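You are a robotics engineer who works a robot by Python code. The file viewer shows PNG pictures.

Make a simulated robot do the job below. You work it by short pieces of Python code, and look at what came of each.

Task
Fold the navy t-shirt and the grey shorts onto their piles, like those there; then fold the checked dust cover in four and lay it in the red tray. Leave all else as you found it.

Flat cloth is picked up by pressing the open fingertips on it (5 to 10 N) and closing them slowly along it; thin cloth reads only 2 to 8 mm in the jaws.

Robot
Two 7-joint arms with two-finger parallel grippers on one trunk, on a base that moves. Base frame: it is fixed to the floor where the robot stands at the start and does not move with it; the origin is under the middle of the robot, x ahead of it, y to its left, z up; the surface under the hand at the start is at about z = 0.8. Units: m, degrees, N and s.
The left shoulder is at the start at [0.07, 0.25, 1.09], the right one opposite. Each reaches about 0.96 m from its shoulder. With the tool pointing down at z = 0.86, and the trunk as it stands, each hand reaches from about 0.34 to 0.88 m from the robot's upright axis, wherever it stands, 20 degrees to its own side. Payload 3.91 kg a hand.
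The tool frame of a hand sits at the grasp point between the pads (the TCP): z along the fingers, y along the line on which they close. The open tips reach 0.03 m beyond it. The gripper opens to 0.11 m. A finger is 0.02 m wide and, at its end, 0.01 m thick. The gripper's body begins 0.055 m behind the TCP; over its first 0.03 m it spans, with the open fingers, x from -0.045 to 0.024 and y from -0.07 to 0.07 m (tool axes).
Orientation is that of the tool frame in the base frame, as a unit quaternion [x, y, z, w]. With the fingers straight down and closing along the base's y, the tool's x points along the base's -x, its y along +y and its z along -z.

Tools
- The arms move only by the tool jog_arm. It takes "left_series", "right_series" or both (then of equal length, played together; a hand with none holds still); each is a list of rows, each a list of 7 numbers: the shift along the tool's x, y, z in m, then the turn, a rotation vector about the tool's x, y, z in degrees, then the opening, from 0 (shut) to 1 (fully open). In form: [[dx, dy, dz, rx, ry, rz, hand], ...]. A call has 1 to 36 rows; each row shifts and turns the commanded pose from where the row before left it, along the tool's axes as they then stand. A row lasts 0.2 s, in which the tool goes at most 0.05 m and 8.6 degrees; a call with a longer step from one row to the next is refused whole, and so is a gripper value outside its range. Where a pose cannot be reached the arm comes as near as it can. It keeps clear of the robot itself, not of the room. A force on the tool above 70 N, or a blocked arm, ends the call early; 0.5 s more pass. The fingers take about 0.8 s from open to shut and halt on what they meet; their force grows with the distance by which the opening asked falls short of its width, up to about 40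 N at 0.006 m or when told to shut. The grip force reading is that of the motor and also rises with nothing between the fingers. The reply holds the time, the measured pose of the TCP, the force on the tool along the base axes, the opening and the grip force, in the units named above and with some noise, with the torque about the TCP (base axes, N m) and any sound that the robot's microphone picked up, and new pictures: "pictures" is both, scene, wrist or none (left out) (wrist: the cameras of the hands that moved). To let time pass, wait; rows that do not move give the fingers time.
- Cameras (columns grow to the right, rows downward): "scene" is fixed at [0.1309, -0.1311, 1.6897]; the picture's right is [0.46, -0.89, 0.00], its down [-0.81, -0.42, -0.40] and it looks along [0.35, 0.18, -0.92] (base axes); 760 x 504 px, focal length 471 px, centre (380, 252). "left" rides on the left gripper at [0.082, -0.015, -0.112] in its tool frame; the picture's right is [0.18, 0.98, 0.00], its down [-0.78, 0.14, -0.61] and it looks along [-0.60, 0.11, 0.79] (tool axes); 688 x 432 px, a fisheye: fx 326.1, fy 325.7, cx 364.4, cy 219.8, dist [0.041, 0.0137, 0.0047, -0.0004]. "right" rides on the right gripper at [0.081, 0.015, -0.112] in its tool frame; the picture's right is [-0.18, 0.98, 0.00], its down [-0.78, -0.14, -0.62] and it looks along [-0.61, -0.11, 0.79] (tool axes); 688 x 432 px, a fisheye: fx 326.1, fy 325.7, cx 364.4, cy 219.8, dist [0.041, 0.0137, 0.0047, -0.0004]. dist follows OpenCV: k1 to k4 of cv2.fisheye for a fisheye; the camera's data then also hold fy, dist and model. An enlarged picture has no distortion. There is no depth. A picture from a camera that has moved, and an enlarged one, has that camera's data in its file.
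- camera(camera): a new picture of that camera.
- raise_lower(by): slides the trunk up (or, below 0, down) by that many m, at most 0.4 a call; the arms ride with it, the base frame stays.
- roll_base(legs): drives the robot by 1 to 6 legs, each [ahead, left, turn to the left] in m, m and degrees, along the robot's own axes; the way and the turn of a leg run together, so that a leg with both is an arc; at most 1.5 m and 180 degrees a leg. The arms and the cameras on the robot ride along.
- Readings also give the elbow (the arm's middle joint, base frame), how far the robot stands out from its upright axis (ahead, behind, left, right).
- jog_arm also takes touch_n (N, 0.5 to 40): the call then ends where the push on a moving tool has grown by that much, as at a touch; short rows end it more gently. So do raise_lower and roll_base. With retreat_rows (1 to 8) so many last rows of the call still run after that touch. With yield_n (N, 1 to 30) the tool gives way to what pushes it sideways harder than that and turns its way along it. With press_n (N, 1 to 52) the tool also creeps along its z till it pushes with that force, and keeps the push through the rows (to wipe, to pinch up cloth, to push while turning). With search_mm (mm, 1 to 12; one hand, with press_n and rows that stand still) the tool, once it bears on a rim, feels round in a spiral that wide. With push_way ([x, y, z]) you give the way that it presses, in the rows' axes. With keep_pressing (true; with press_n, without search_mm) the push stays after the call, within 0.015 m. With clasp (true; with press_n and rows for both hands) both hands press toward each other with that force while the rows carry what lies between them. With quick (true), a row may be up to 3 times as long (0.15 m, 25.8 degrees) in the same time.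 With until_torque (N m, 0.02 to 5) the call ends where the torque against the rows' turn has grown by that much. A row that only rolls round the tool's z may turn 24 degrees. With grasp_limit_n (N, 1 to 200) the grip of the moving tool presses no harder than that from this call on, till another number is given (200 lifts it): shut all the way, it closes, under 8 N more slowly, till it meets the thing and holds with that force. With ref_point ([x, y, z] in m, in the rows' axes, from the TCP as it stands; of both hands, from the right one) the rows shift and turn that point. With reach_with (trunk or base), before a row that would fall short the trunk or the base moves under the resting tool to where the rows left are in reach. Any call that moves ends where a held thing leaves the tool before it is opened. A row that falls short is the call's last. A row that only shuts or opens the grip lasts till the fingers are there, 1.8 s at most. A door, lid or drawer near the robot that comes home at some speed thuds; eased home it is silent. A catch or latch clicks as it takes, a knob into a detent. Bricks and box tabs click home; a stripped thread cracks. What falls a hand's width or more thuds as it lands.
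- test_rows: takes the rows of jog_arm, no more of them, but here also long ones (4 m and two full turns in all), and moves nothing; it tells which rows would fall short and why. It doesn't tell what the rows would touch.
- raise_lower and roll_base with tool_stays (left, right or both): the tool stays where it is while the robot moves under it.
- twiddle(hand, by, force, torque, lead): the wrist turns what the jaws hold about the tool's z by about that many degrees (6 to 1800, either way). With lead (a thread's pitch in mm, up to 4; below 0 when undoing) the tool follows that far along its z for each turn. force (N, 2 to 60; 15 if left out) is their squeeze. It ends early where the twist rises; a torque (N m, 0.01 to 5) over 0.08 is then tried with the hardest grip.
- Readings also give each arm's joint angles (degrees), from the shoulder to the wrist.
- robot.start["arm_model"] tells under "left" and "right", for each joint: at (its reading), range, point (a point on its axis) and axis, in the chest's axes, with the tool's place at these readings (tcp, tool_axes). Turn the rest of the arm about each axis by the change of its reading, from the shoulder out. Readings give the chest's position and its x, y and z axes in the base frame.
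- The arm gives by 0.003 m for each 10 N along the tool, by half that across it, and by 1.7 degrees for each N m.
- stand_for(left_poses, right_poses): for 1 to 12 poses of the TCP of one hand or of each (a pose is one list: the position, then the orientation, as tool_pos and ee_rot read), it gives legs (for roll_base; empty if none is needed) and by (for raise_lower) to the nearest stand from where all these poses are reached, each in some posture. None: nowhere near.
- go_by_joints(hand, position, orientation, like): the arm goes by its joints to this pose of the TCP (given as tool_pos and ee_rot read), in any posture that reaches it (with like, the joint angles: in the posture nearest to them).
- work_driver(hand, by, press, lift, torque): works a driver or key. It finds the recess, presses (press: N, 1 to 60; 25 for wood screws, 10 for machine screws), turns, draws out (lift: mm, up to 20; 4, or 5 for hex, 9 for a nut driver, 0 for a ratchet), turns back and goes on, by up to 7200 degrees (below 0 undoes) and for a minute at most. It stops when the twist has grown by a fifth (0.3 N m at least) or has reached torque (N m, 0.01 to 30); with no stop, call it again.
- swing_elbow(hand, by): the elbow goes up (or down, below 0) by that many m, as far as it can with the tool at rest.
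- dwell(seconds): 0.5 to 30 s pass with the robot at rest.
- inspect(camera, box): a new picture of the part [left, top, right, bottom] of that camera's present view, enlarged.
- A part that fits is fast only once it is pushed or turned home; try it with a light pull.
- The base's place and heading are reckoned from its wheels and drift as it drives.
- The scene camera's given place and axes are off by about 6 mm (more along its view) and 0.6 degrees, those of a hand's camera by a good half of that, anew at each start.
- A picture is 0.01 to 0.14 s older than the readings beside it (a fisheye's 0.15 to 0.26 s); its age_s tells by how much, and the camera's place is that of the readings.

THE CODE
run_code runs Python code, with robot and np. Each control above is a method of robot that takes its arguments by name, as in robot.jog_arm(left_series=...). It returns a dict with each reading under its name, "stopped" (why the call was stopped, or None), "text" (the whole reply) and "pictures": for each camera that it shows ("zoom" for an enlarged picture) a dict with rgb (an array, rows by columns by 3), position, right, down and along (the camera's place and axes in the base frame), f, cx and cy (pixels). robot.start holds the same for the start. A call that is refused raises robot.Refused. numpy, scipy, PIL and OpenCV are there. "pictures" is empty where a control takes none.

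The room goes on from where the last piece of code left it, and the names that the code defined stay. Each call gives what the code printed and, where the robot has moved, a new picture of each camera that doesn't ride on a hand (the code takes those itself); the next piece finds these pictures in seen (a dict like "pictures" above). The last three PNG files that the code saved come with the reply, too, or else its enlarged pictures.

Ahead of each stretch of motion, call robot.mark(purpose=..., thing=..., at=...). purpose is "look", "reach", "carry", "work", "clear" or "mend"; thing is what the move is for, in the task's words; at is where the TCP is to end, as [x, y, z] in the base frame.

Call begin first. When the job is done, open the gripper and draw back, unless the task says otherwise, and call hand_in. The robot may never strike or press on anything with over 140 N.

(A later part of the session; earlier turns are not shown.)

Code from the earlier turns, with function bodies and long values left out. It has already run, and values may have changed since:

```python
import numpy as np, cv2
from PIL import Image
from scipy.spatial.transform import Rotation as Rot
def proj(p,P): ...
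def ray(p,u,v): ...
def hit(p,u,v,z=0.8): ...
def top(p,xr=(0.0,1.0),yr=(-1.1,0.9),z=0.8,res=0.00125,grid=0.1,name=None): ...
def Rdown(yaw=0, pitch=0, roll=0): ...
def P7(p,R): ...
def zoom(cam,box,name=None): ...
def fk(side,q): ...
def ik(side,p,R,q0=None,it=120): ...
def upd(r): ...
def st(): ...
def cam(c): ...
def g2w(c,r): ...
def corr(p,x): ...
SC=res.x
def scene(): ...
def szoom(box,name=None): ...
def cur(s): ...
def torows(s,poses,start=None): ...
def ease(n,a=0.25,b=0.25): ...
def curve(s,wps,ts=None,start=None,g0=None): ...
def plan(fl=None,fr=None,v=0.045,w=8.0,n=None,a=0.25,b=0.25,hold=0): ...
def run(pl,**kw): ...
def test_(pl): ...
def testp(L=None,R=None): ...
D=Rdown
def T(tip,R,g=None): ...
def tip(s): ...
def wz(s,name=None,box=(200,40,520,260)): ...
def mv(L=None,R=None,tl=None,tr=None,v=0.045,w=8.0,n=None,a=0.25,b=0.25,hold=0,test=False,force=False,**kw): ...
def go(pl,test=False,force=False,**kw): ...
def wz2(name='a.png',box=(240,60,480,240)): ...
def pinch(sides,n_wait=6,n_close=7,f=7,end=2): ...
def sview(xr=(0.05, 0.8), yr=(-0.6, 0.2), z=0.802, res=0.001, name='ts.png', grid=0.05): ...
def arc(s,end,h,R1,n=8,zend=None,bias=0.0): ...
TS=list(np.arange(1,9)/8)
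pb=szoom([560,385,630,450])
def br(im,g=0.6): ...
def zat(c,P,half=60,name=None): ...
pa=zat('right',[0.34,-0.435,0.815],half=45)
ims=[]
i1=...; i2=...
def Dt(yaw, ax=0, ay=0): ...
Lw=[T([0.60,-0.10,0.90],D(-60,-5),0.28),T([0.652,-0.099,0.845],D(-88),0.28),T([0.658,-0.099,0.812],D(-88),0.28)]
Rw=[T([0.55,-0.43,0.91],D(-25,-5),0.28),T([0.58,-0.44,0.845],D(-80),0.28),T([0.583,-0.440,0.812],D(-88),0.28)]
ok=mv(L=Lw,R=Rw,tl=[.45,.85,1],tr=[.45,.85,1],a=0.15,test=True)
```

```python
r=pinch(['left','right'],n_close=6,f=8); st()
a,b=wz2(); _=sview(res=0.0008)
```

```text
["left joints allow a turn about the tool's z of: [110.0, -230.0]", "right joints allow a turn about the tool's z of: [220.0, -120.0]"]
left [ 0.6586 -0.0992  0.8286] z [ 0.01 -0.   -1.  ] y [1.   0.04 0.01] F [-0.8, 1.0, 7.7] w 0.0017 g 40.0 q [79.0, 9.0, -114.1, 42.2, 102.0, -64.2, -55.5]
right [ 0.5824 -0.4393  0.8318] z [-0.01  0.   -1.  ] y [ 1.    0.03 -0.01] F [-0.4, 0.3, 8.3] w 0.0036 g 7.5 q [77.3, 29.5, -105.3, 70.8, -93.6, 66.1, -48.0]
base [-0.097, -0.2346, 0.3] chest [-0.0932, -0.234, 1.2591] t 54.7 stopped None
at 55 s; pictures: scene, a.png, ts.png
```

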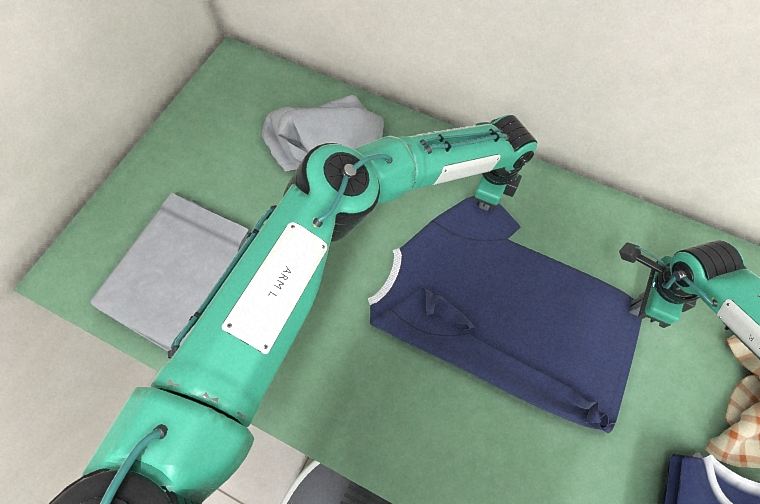

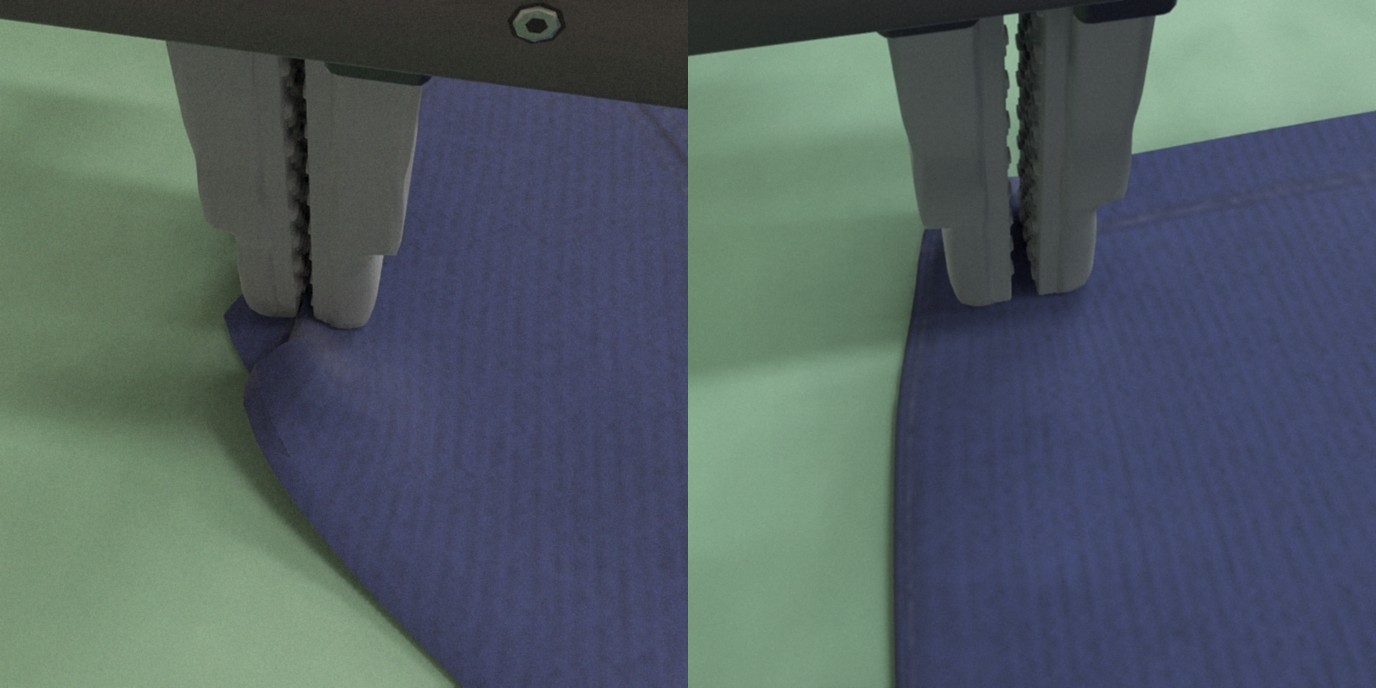

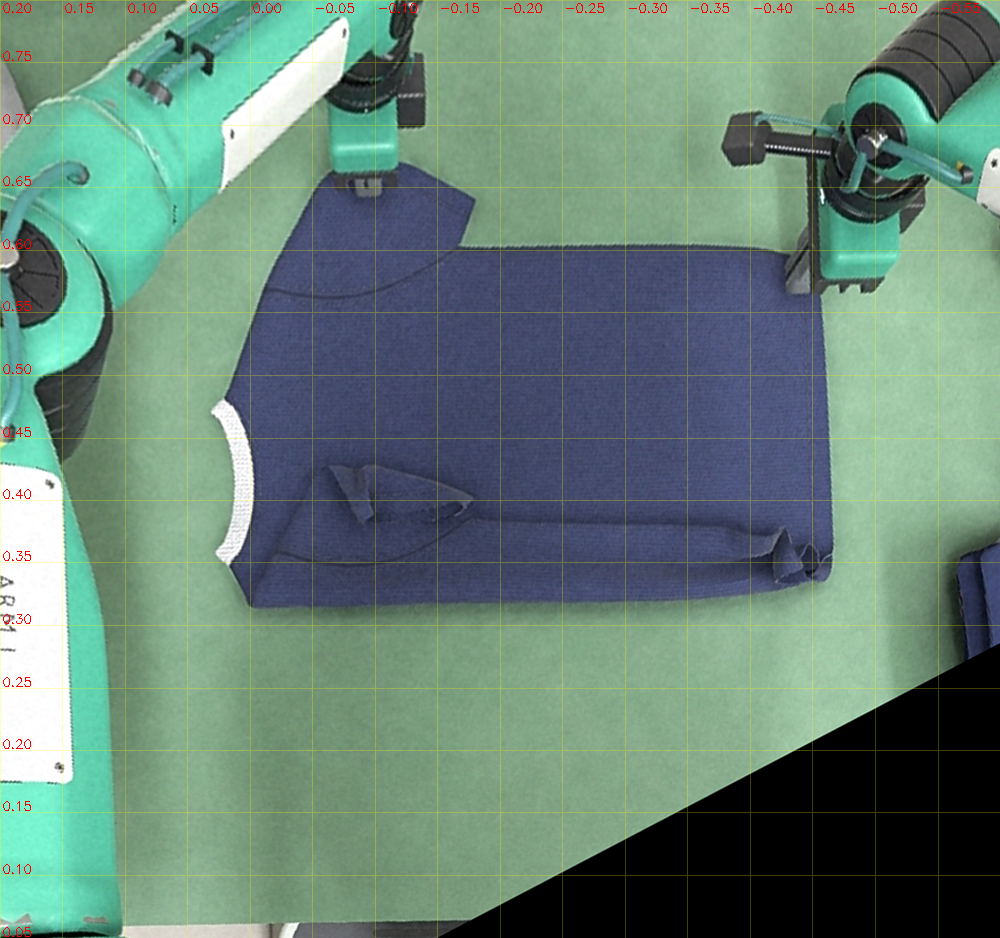

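```python
upd(robot.dwell(seconds=0.5)); st()
a,b=wz2(box=(320,110,410,190))
Image.fromarray(br(np.hstack([a['rgb'][::-1,::-1],b['rgb'][::-1,::-1]]),0.6)).save('a.png')
```

```text
left [ 0.6586 -0.0992  0.8286] z [ 0.01 -0.   -1.  ] y [1.   0.04 0.01] F [-0.8, 1.3, 7.9] w 0.0017 g 40.1 q [79.0, 9.0, -114.1, 42.2, 102.0, -64.2, -55.5]
right [ 0.5824 -0.4393  0.8318] z [-0.01  0.   -1.  ] y [ 1.    0.03 -0.01] F [-0.4, 0.3, 8.4] w 0.0036 g 7.3 q [77.3, 29.5, -105.3, 70.8, -93.6, 66.1, -48.0]
base [-0.097, -0.2346, 0.3] chest [-0.0932, -0.234, 1.2591] t 55.2 stopped None
at 55 s; pictures: scene, a.png
```

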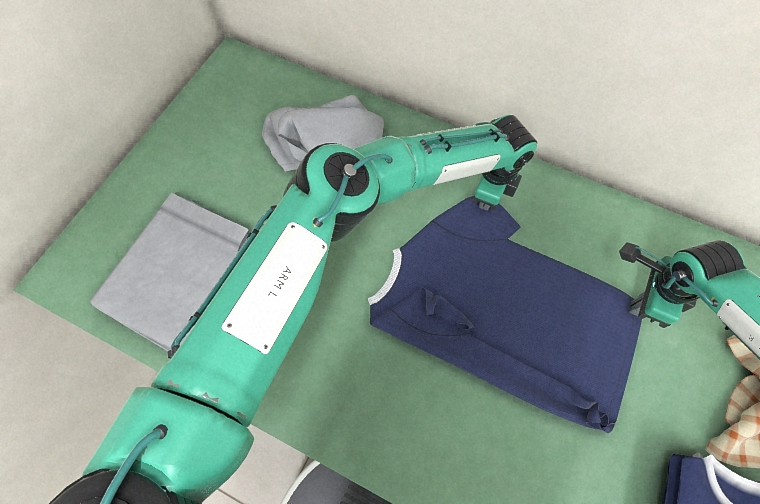

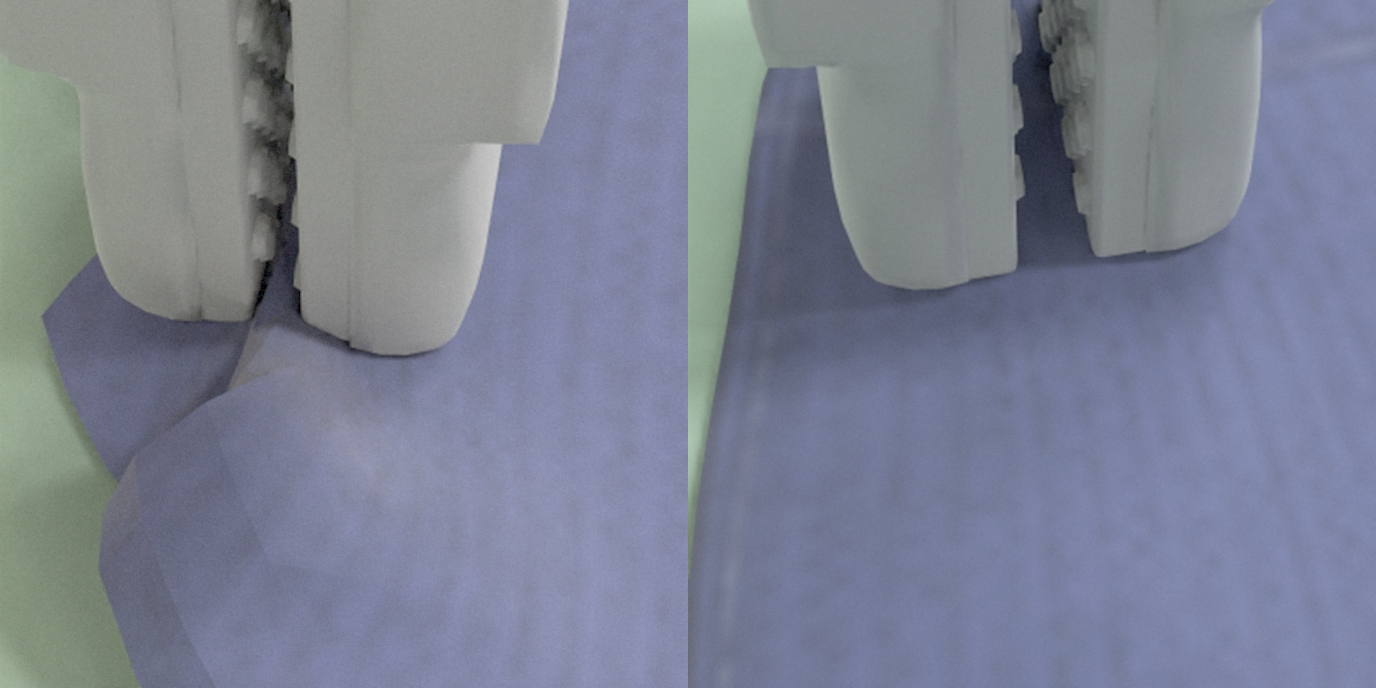

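```python
robot.mark(purpose='mend',thing='navy t-shirt',at=[0.567,-0.438,0.833])
R0=D(-88)
rows=torows('right',[T([0.582,-0.439,0.812],R0,0.03),T([0.575,-0.4385,0.818],R0,0.25),T([0.567,-0.438,0.814],R0,0.41),T([0.567,-0.438,0.809],R0,0.41)])
go({'right_series':rows})
r=pinch(['right'],n_wait=5,n_close=8,f=8); st()
a,b=wz2(); _=sview(res=0.0008)
```

```text
["right joints allow a turn about the tool's z of: [220.0, -120.0]"]
["right joints allow a turn about the tool's z of: [220.0, -120.0]"]
left [ 0.6586 -0.0993  0.8286] z [ 0.01 -0.   -1.  ] y [1.   0.04 0.01] F [-0.8, 1.2, 8.0] w 0.0017 g 40.2 q [79.0, 9.0, -114.2, 42.2, 102.0, -64.2, -55.5]
right [ 0.5667 -0.4378  0.8316] z [ 0.01 -0.   -1.  ] y [1.   0.03 0.01] F [0.9, -0.9, 8.1] w 0.0039 g 40.0 q [77.5, 31.2, -105.9, 75.4, -95.9, 65.6, -44.4]
base [-0.097, -0.2346, 0.3] chest [-0.093, -0.2343, 1.2589] t 61.2 stopped None
at 61 s; pictures: scene, a.png, ts.png
```

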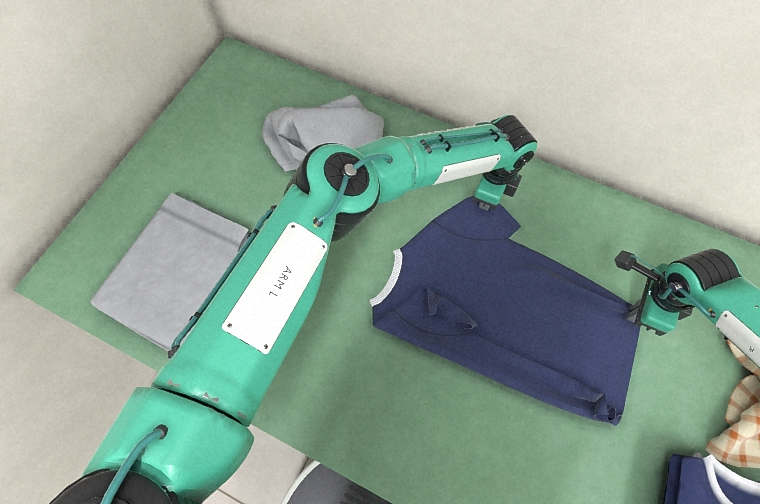

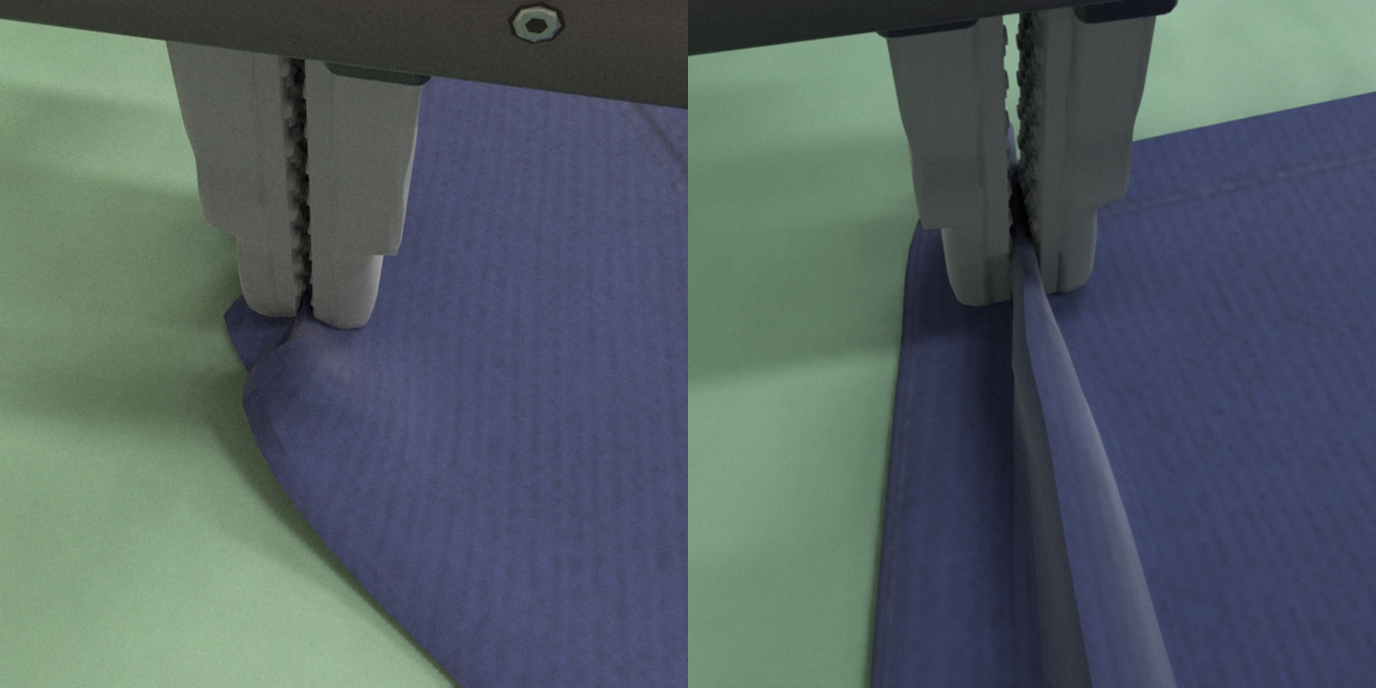

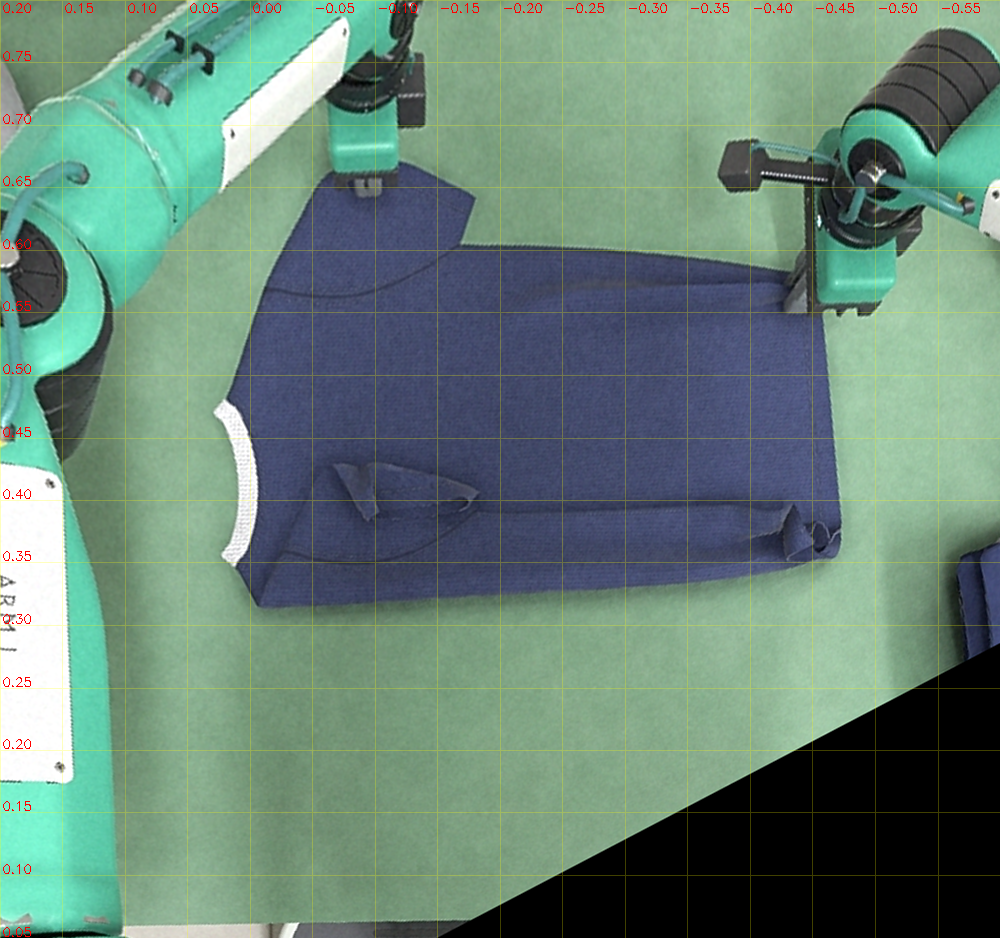

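```python
Lw=arc('left',[0.408,-0.116,0.828],0.10,Dt(-86,45)); Rw=arc('right',[0.524,-0.441,0.819],0.022,Dt(-86,45))
if mv(L=Lw,R=Rw,tl=TS,tr=TS,v=0.032,test=True):
    robot.mark(purpose='work',thing='navy t-shirt',at=[float(a) for a in Lw[-1][0]])
    mv(L=Lw,R=Rw,tl=TS,tr=TS,v=0.032); st()
    a,b=wz2(box=(180,0,540,260)); _=sview(res=0.0008)
```

```text
16 rows: every row is in reach
["left joints allow a turn about the tool's z of: [220.0, -240.0]", "right joints allow a turn about the tool's z of: [170.0, -190.0]"]
left [ 0.3866 -0.1148  0.8459] z [ 0.7  -0.   -0.71] y [0.71 0.06 0.7 ] F [-0.5, 0.2, -0.1] w 0.0017 g 40.5 q [76.8, 29.1, -126.5, 121.0, 10.5, -79.7, 33.4]
right [ 0.5052 -0.4411  0.8414] z [ 0.68 -0.   -0.73] y [0.73 0.07 0.68] F [0.4, -0.6, 1.4] w 0.0039 g 40.1 q [85.9, 37.7, -130.9, 107.8, -164.4, 55.9, 19.5]
base [-0.097, -0.2346, 0.3] chest [-0.0926, -0.2342, 1.2594] t 65.6 stopped None
at 66 s; pictures: scene, a.png, ts.png
```

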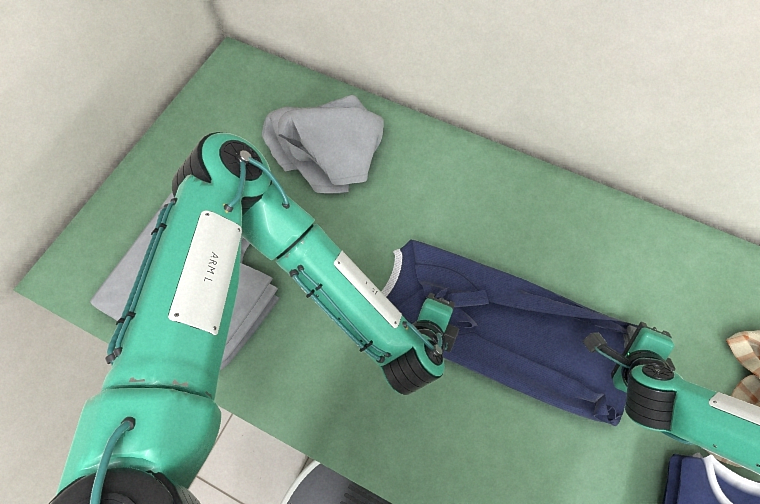

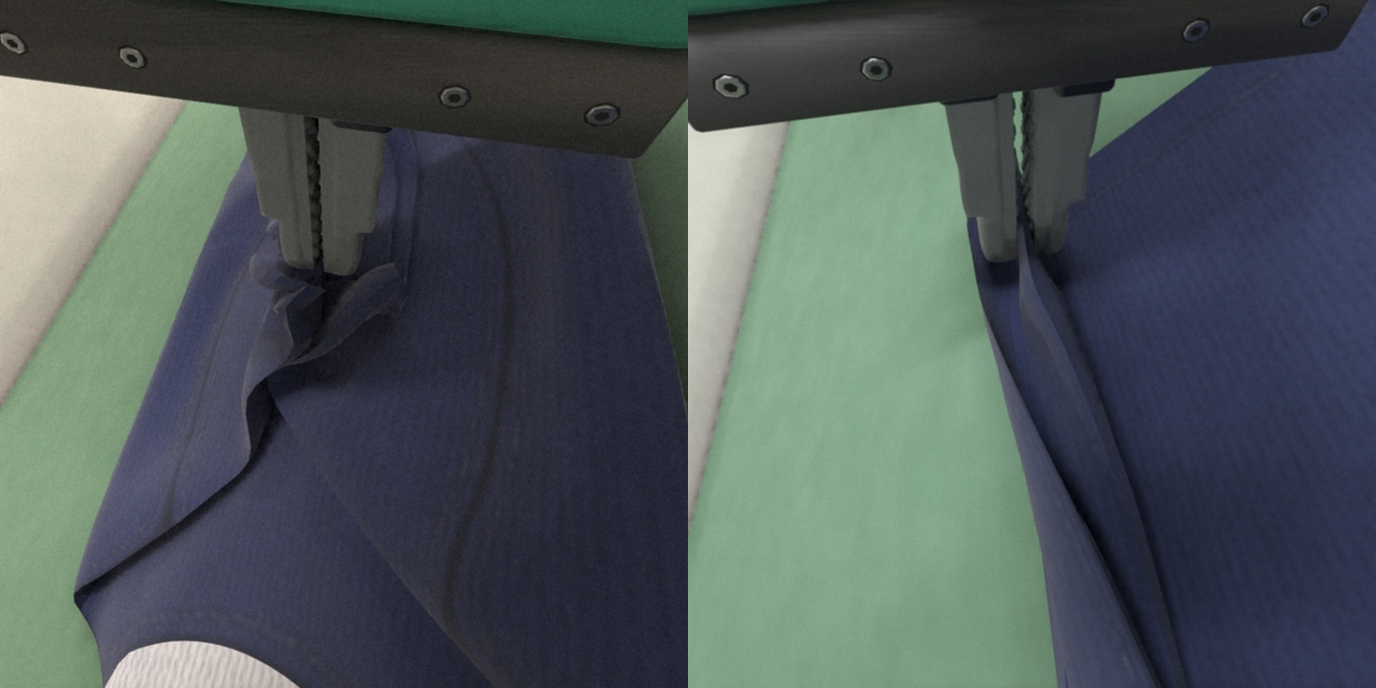

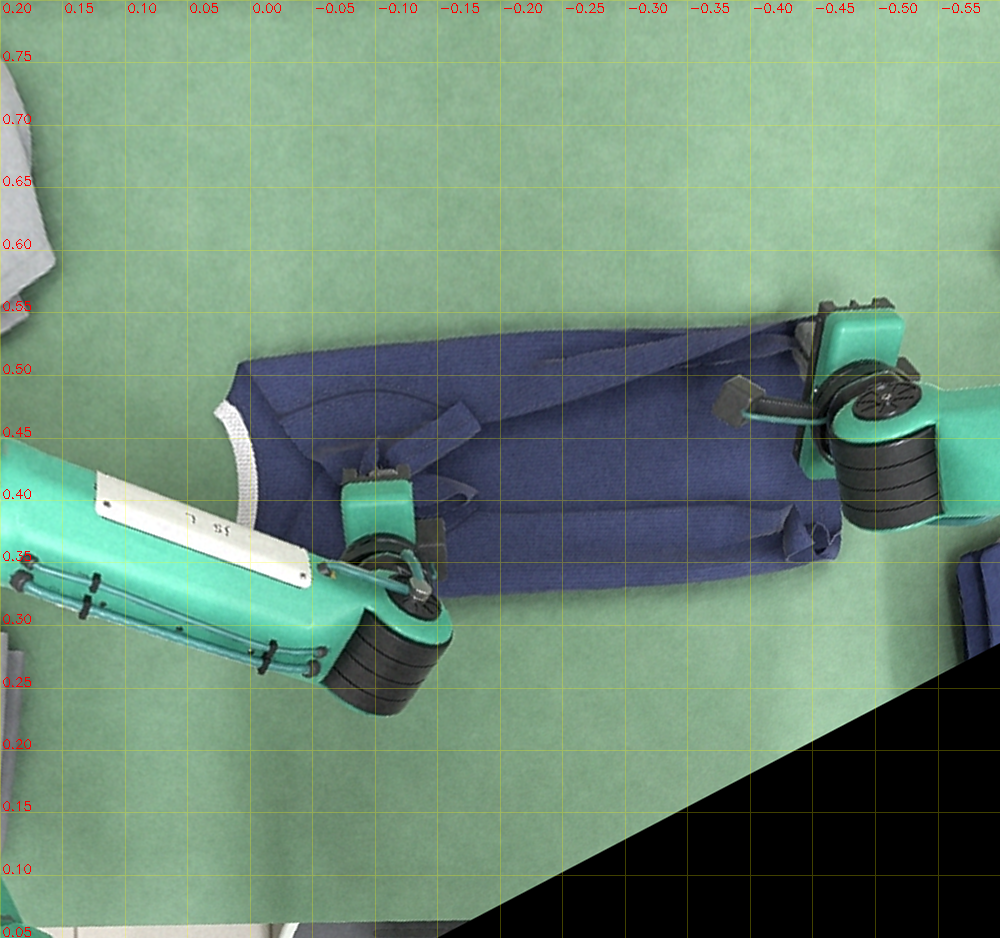

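```python
robot.mark(purpose='clear',thing='navy t-shirt',at=[0.40,-0.42,0.92])
pl={}
p=tip('left'); R0=cur('left')[1]
pre=[T(p+[-0.003,0,0],R0,0.0),T(p+[-0.008,0,0.0],R0,0.0),T(p+[-0.018,0,0.002],R0,0.2),T(p+[-0.036,0,0.006],R0,0.25)]
pl['left']=(torows('left',pre),curve('left',[T(p+[-0.055,0.03,0.05],Dt(-88,30),0.35),T([0.37,0.03,0.93],Dt(-88,5),0.42)],start=pre[-1][:2],g0=0.25))
p=tip('right'); R0=cur('right')[1]
pre=[T(p+[-0.006,0,0],R0,0.0),T(p+[-0.014,0,0.0],R0,0.0),T(p+[-0.026,0,0.0],R0,0.12),T(p+[-0.046,0,0.002],R0,0.12)]
pl['right']=(torows('right',pre),curve('right',[T(p+[-0.08,0,0.04],Dt(-88,30),0.3),T([0.385,-0.42,0.91],Dt(-100,5),0.35)],start=pre[-1][:2],g0=0.12))
q=plan(pl['left'][1],pl['right'][1],a=0)
q={s+'_series':pl[s][0]+q[s+'_series'] for s in pl}
go(q); st()
_=sview(res=0.0006,xr=(0.2,0.65),yr=(-0.55,0.1)); a,b=wz2(box=(140,0,580,260))
```

```text
Traceback (most recent call last):
  File "code28", line 12, in <module>
    go(q); st()
    ~~^^^
  File "code11", line 11, in go
    if 'every row is in reach' not in t and not force: raise Exception('NOT MOVED: '+t)
                                                       ^^^^^^^^^^^^^^^^^^^^^^^^^^^^^^^^
Exception: NOT MOVED: right hand would fall short: row 2, 3, 4 (row 2: joint 5 at its end (1 is at the shoulder); short by 0.003 m and 0.0 degrees; another posture of the arm reaches the last pose; with reach_with the robot looks for a place from which the rows are in reach)
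at 66 s; pictures: scene
```

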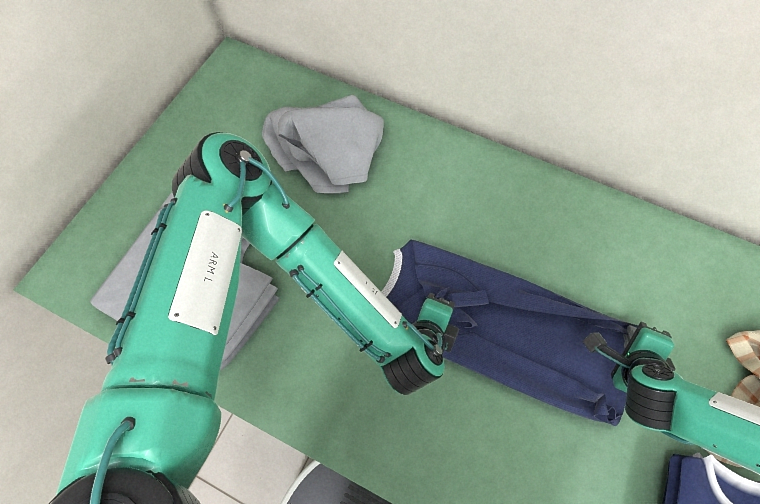

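```python
p=tip('right')
pre=[T(p+[-0.006,0,0],Dt(-86,40),0.0),T(p+[-0.014,0,0.0],Dt(-86,36),0.0),T(p+[-0.026,0,0.0],Dt(-86,32),0.12),T(p+[-0.046,0,0.002],Dt(-86,27),0.12)]
pl['right']=(torows('right',pre),curve('right',[T(p+[-0.08,0,0.04],Dt(-88,15),0.3),T([0.385,-0.42,0.91],Dt(-100,0),0.35)],start=pre[-1][:2],g0=0.12))
q=plan(pl['left'][1],pl['right'][1],a=0)
q={s+'_series':pl[s][0]+q[s+'_series'] for s in pl}
go(q); st()
_=sview(res=0.0006,xr=(0.2,0.65),yr=(-0.55,0.1)); a,b=wz2(box=(140,0,580,260))
```

```text
["left joints allow a turn about the tool's z of: [150.0, -190.0]", "right joints allow a turn about the tool's z of: [180.0, -160.0]"]
left [0.3665 0.0301 0.9591] z [ 0.09 -0.01 -1.  ] y [1.   0.04 0.09] F [-0.5, 0.2, -0.1] w 0.0462 g 0.0 q [102.9, 55.4, -124.6, 125.1, 76.7, -64.0, -17.0]
right [ 0.3851 -0.4197  0.9402] z [-0.01  0.   -1.  ] y [ 0.99 -0.17 -0.01] F [0.5, -0.5, 2.7] w 0.0384 g 0.0 q [98.0, 42.8, -120.7, 118.1, -97.0, 64.9, -4.4]
base [-0.097, -0.2346, 0.3] chest [-0.0931, -0.2335, 1.2587] t 69.3 stopped None
at 69 s; pictures: scene, ts.png, a.png
```

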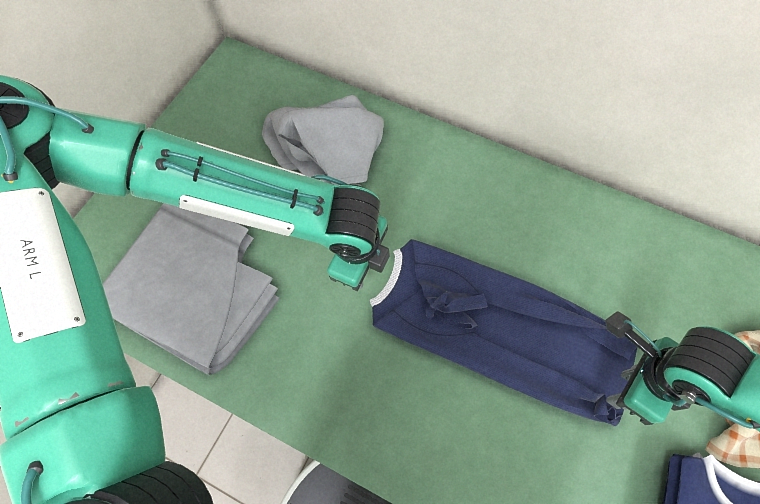

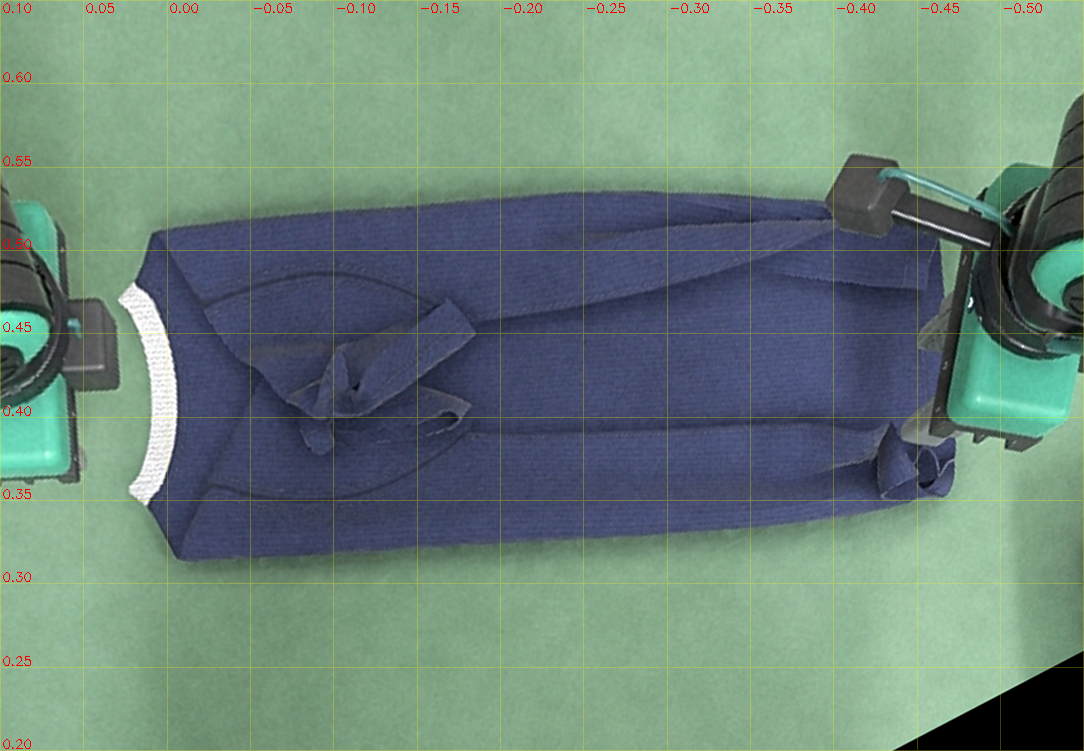

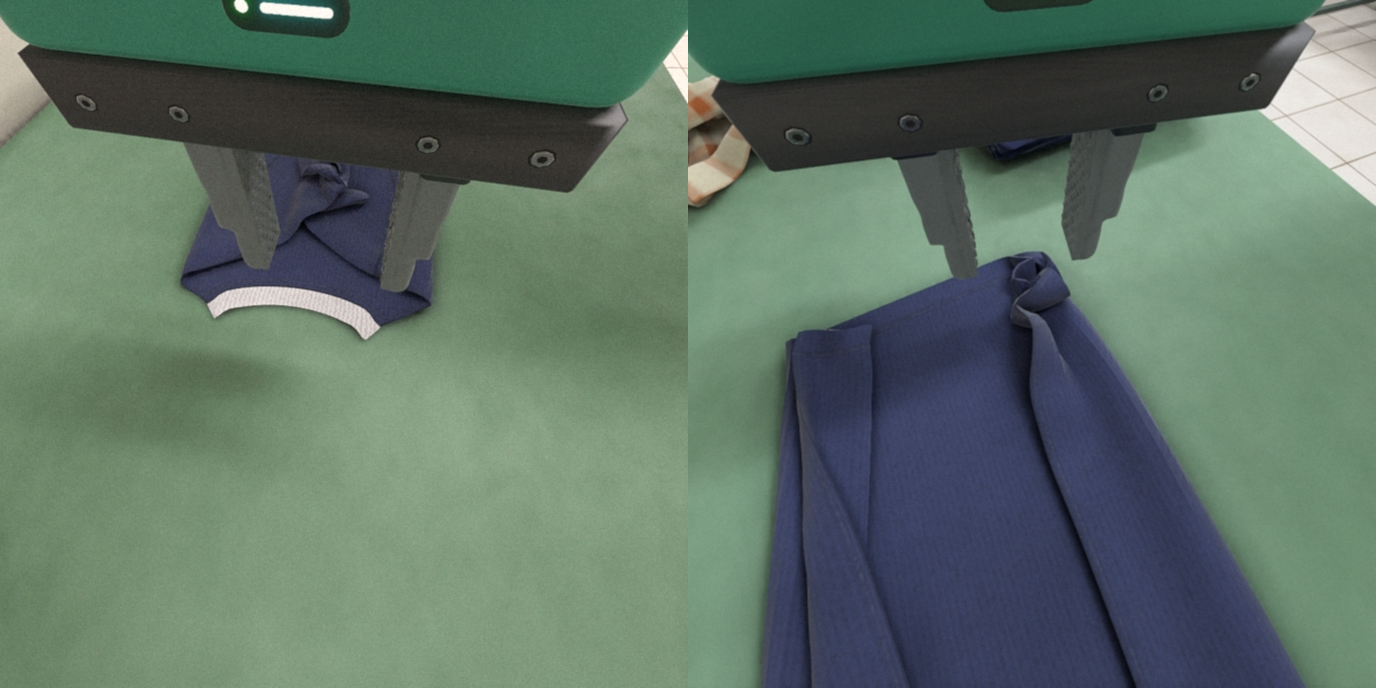

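```python
pa=zat('right',[0.37,-0.44,0.82],half=45)
pb=szoom([575,380,635,440])
Image.fromarray(br(pa['rgb'],0.6)).save('a.png'); Image.fromarray(br(pb['rgb'],0.7)).save('b.png')
ims=[]
for z in(0.815,0.835):
    i1=top(pa,xr=(0.31,0.42),yr=(-0.49,-0.38),z=z,res=0.0002,grid=0.02); i2=top(pb,xr=(0.31,0.42),yr=(-0.49,-0.38),z=z,res=0.0002,grid=0.02)
    ims.append(np.hstack([i1,i2]))
Image.fromarray(br(np.vstack(ims),0.7)).save('c.png')
```

```text
at 69 s; pictures: a.png, b.png, c.png
```

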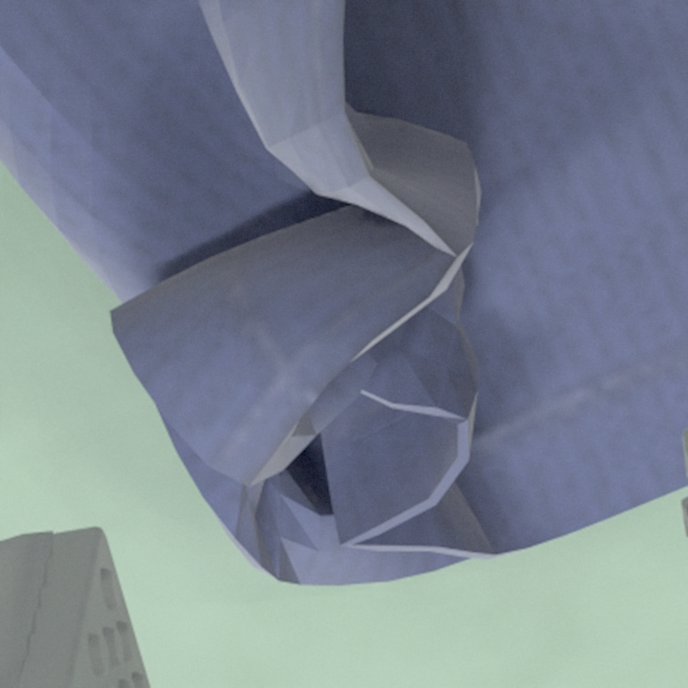

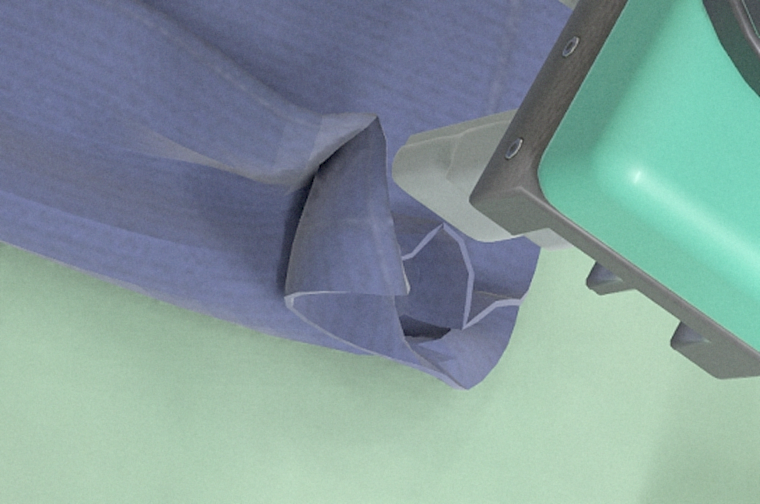

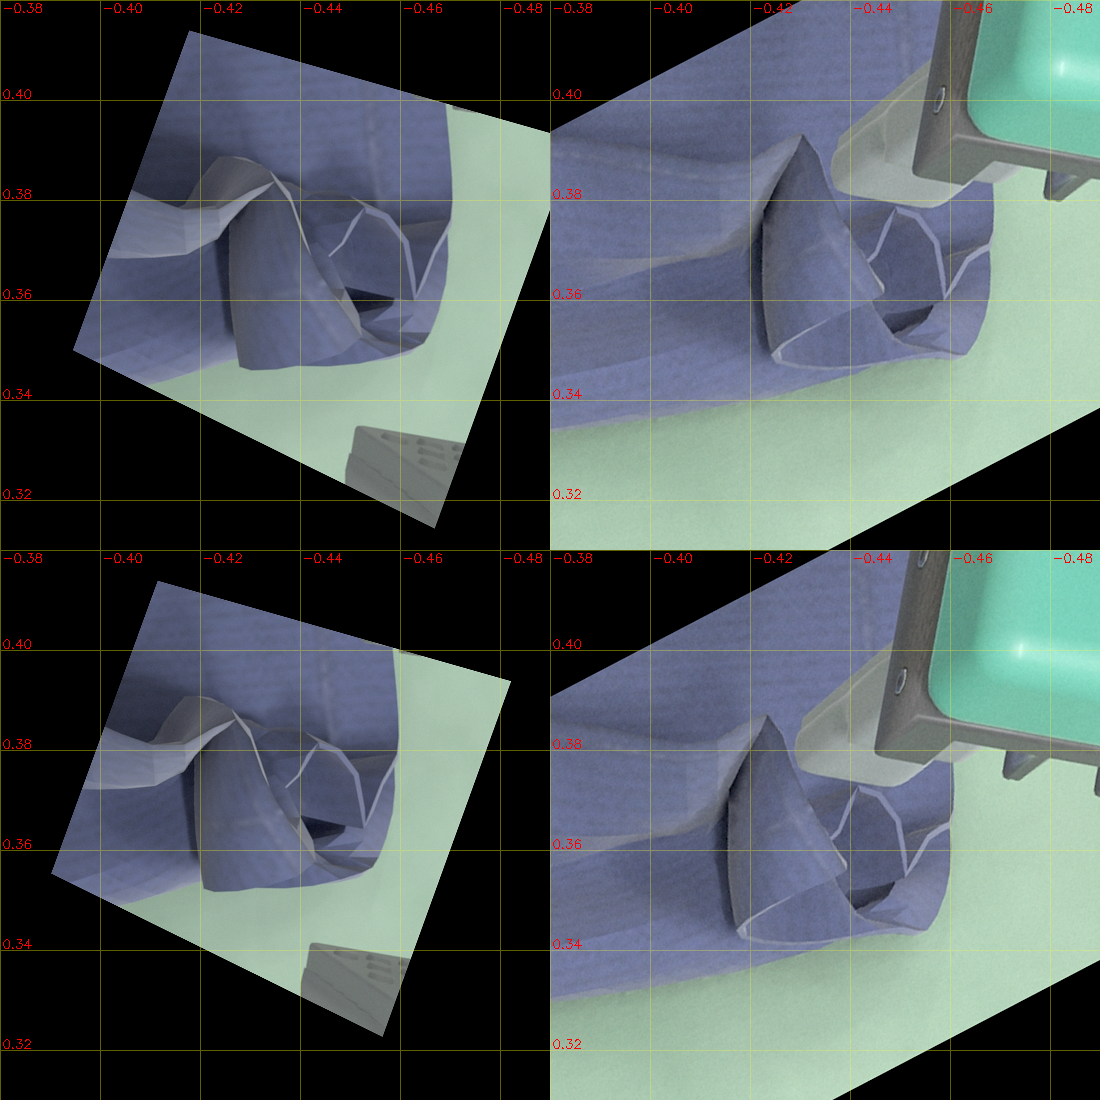

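```python
L0=Dt(-176,-8); R0_=Dt(-176,8); L1=Dt(-176,-8,-25); R1_=Dt(-176,8,-25)
print(L1.apply([0,0,1]),L1.apply([1,0,0]))
Ls=[T([0.47,-0.2,0.93],Dt(-130,-4)),T([0.503,-0.42,0.87],L0),T([0.503,-0.432,0.805],L0),T([0.495,-0.26,0.93],Dt(-176,-8,-12)),T([0.487,-0.08,0.83],L1)]
Rs=[T([0.38,-0.43,0.90],Dt(-140,4)),T([0.372,-0.441,0.87],R0_),T([0.372,-0.441,0.805],R0_),T([0.36,-0.26,0.93],Dt(-176,8,-12)),T([0.35,-0.085,0.83],R1_)]
testp(L=Ls,R=Rs)
print(robot.stand_for(left_poses=[P7(w[0],w[1]) for w in Ls],right_poses=[P7(w[0],w[1]) for w in Rs])['text'])
```

```text
[-0.13479318 -0.42122868 -0.89688193] [ 0.98592093  0.03337172 -0.16384826]
5 rows: left hand would fall short: row 3 (row 3: the arm would meet the robot's body; short by 0.008 m and 0.0 degrees; another posture of the arm reaches the last pose; with reach_with the robot looks for a place from which the rows are in reach)
legs: [[0.15, 0.15, 0.0], [0.0, 0.0, -30.0]]
by: -0.1
at 69 s; pictures: scene
```

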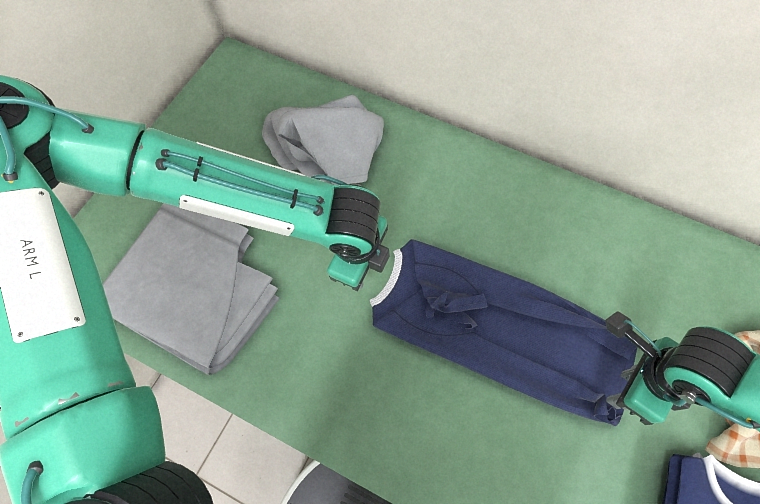

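```python
def sh(ws,o): return None if ws is None else [(np.array(w[0])-o,)+tuple(w[1:]) for w in ws]
for o in ([0,-0.04,0],[0.0,-0.07,0],[0.04,-0.04,0],[0.05,0,0],[0,0,-0.05],[0,-0.04,-0.05]):
    print(o,end=' '); testp(L=sh(Ls,o),R=sh(Rs,o))
```

```text
[0, -0.04, 0] 5 rows: every row is in reach
[0.0, -0.07, 0] 5 rows: right hand would fall short: row 5 (row 5: the arm would meet the robot's body; short by 0.026 m and 2.0 degrees; no clear posture reaches the last pose from here; it does with the base 0.071 m ahead and 0.071 to the left; with reach_with the robot looks for a place from which the rows are in reach)
[0.04, -0.04, 0] 5 rows: every row is in reach
[0.05, 0, 0] 5 rows: every row is in reach
[0, 0, -0.05] 5 rows: every row is in reach
[0, -0.04, -0.05] 5 rows: every row is in reach
at 69 s; pictures: scene
```

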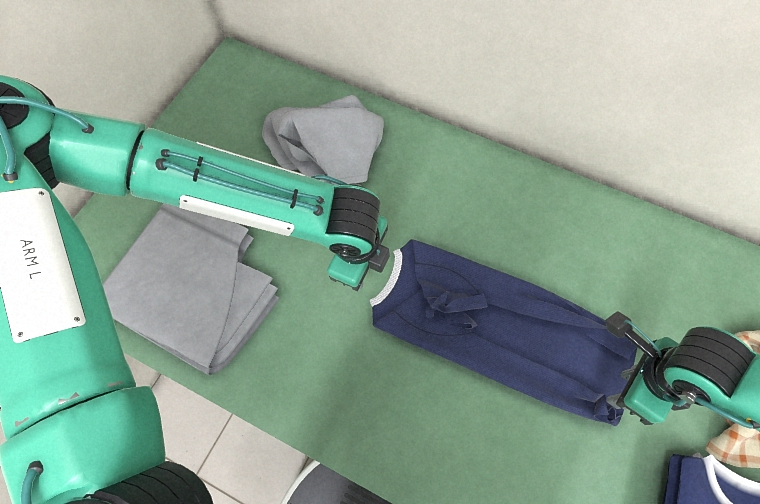

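```python
robot.mark(purpose='reach',thing='navy t-shirt',at=[0.507,-0.432,0.845])
upd(robot.raise_lower(by=-0.05))
Lw=[T([0.48,-0.2,0.90],Dt(-130,-4),0.45),T([0.506,-0.41,0.865],L0,0.45),T([0.505,-0.430,0.822],L0,0.45)]
Rw=[T([0.372,-0.435,0.868],Dt(-140,6),0.45),T([0.371,-0.441,0.86],R0_,0.45),T([0.371,-0.441,0.835],R0_,0.45)]
mv(L=Lw,R=Rw,tl=[.42,.82,1],tr=[.42,.82,1]); st()
a,b=wz2(box=(200,30,520,250))
```

```text
["left joints allow a turn about the tool's z of: [50.0, -290.0]", "right joints allow a turn about the tool's z of: [100.0, -260.0]"]
left [ 0.5102 -0.4299  0.8491] z [-0.14  0.   -0.99] y [ 0.07 -1.   -0.01] F [-0.6, -0.1, 0.0] w 0.0493 g 0.1 q [79.7, -19.4, -106.5, 39.9, 100.5, -78.4, -117.8]
right [ 0.367  -0.4425  0.8633] z [ 0.14 -0.   -0.99] y [ 0.07 -1.    0.01] F [0.8, -1.0, 3.2] w 0.0493 g 0.1 q [89.4, 49.0, -117.1, 124.1, -115.5, 66.5, 78.7]
base [-0.097, -0.2346, 0.3] chest [-0.0925, -0.2361, 1.2119] t 76.6 stopped None
at 77 s; pictures: scene, a.png
```

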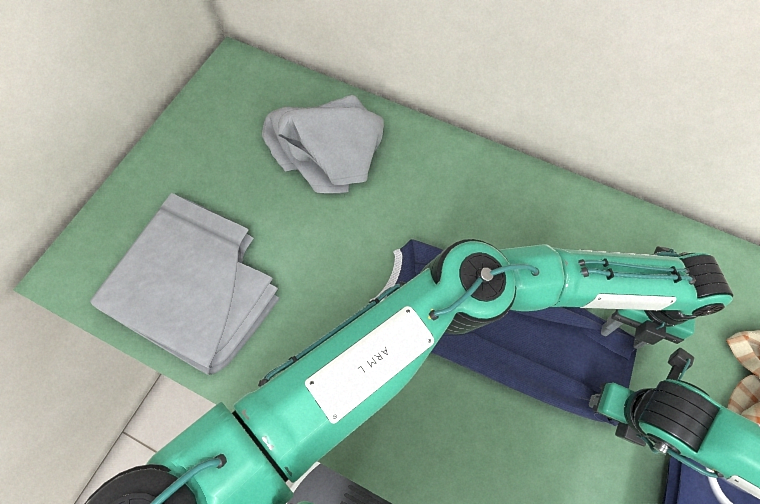

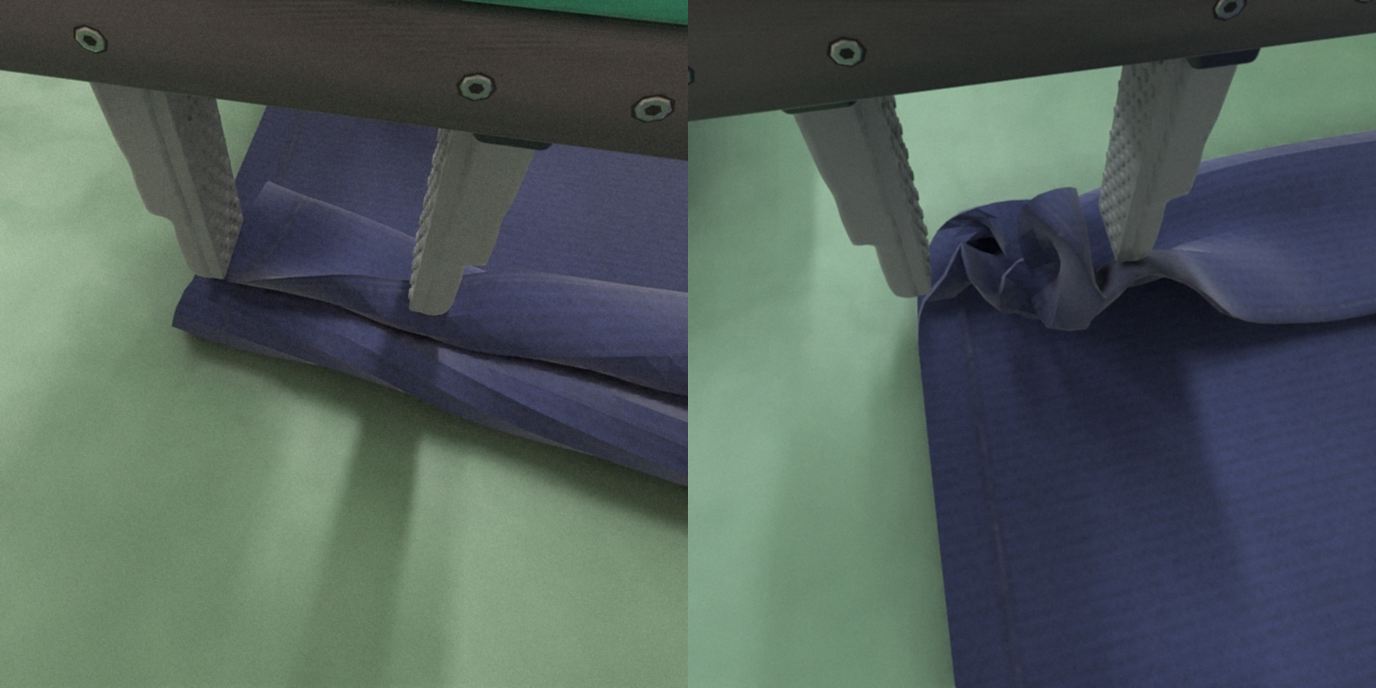

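```python
r=pinch(['left','right'],n_wait=11,n_close=8,f=9); st()
a,b=wz2(); _=sview(res=0.0008)
```

```text
["left joints allow a turn about the tool's z of: [50.0, -290.0]", "right joints allow a turn about the tool's z of: [100.0, -260.0]"]
left [ 0.5082 -0.43    0.8344] z [-0.14  0.   -0.99] y [ 0.07 -1.   -0.01] F [-0.1, -0.5, 9.8] w 0.0084 g 39.1 q [77.8, -20.1, -106.3, 38.0, 99.1, -77.8, -118.5]
right [ 0.3712 -0.4423  0.8356] z [ 0.14 -0.   -0.99] y [ 0.07 -1.    0.01] F [0.6, 0.3, 8.0] w 0.0025 g 39.4 q [85.8, 47.9, -117.4, 121.3, -118.7, 64.8, 78.7]
base [-0.097, -0.2346, 0.3] chest [-0.0938, -0.2353, 1.2116] t 87.5 stopped None
at 87 s; pictures: scene, a.png, ts.png
```

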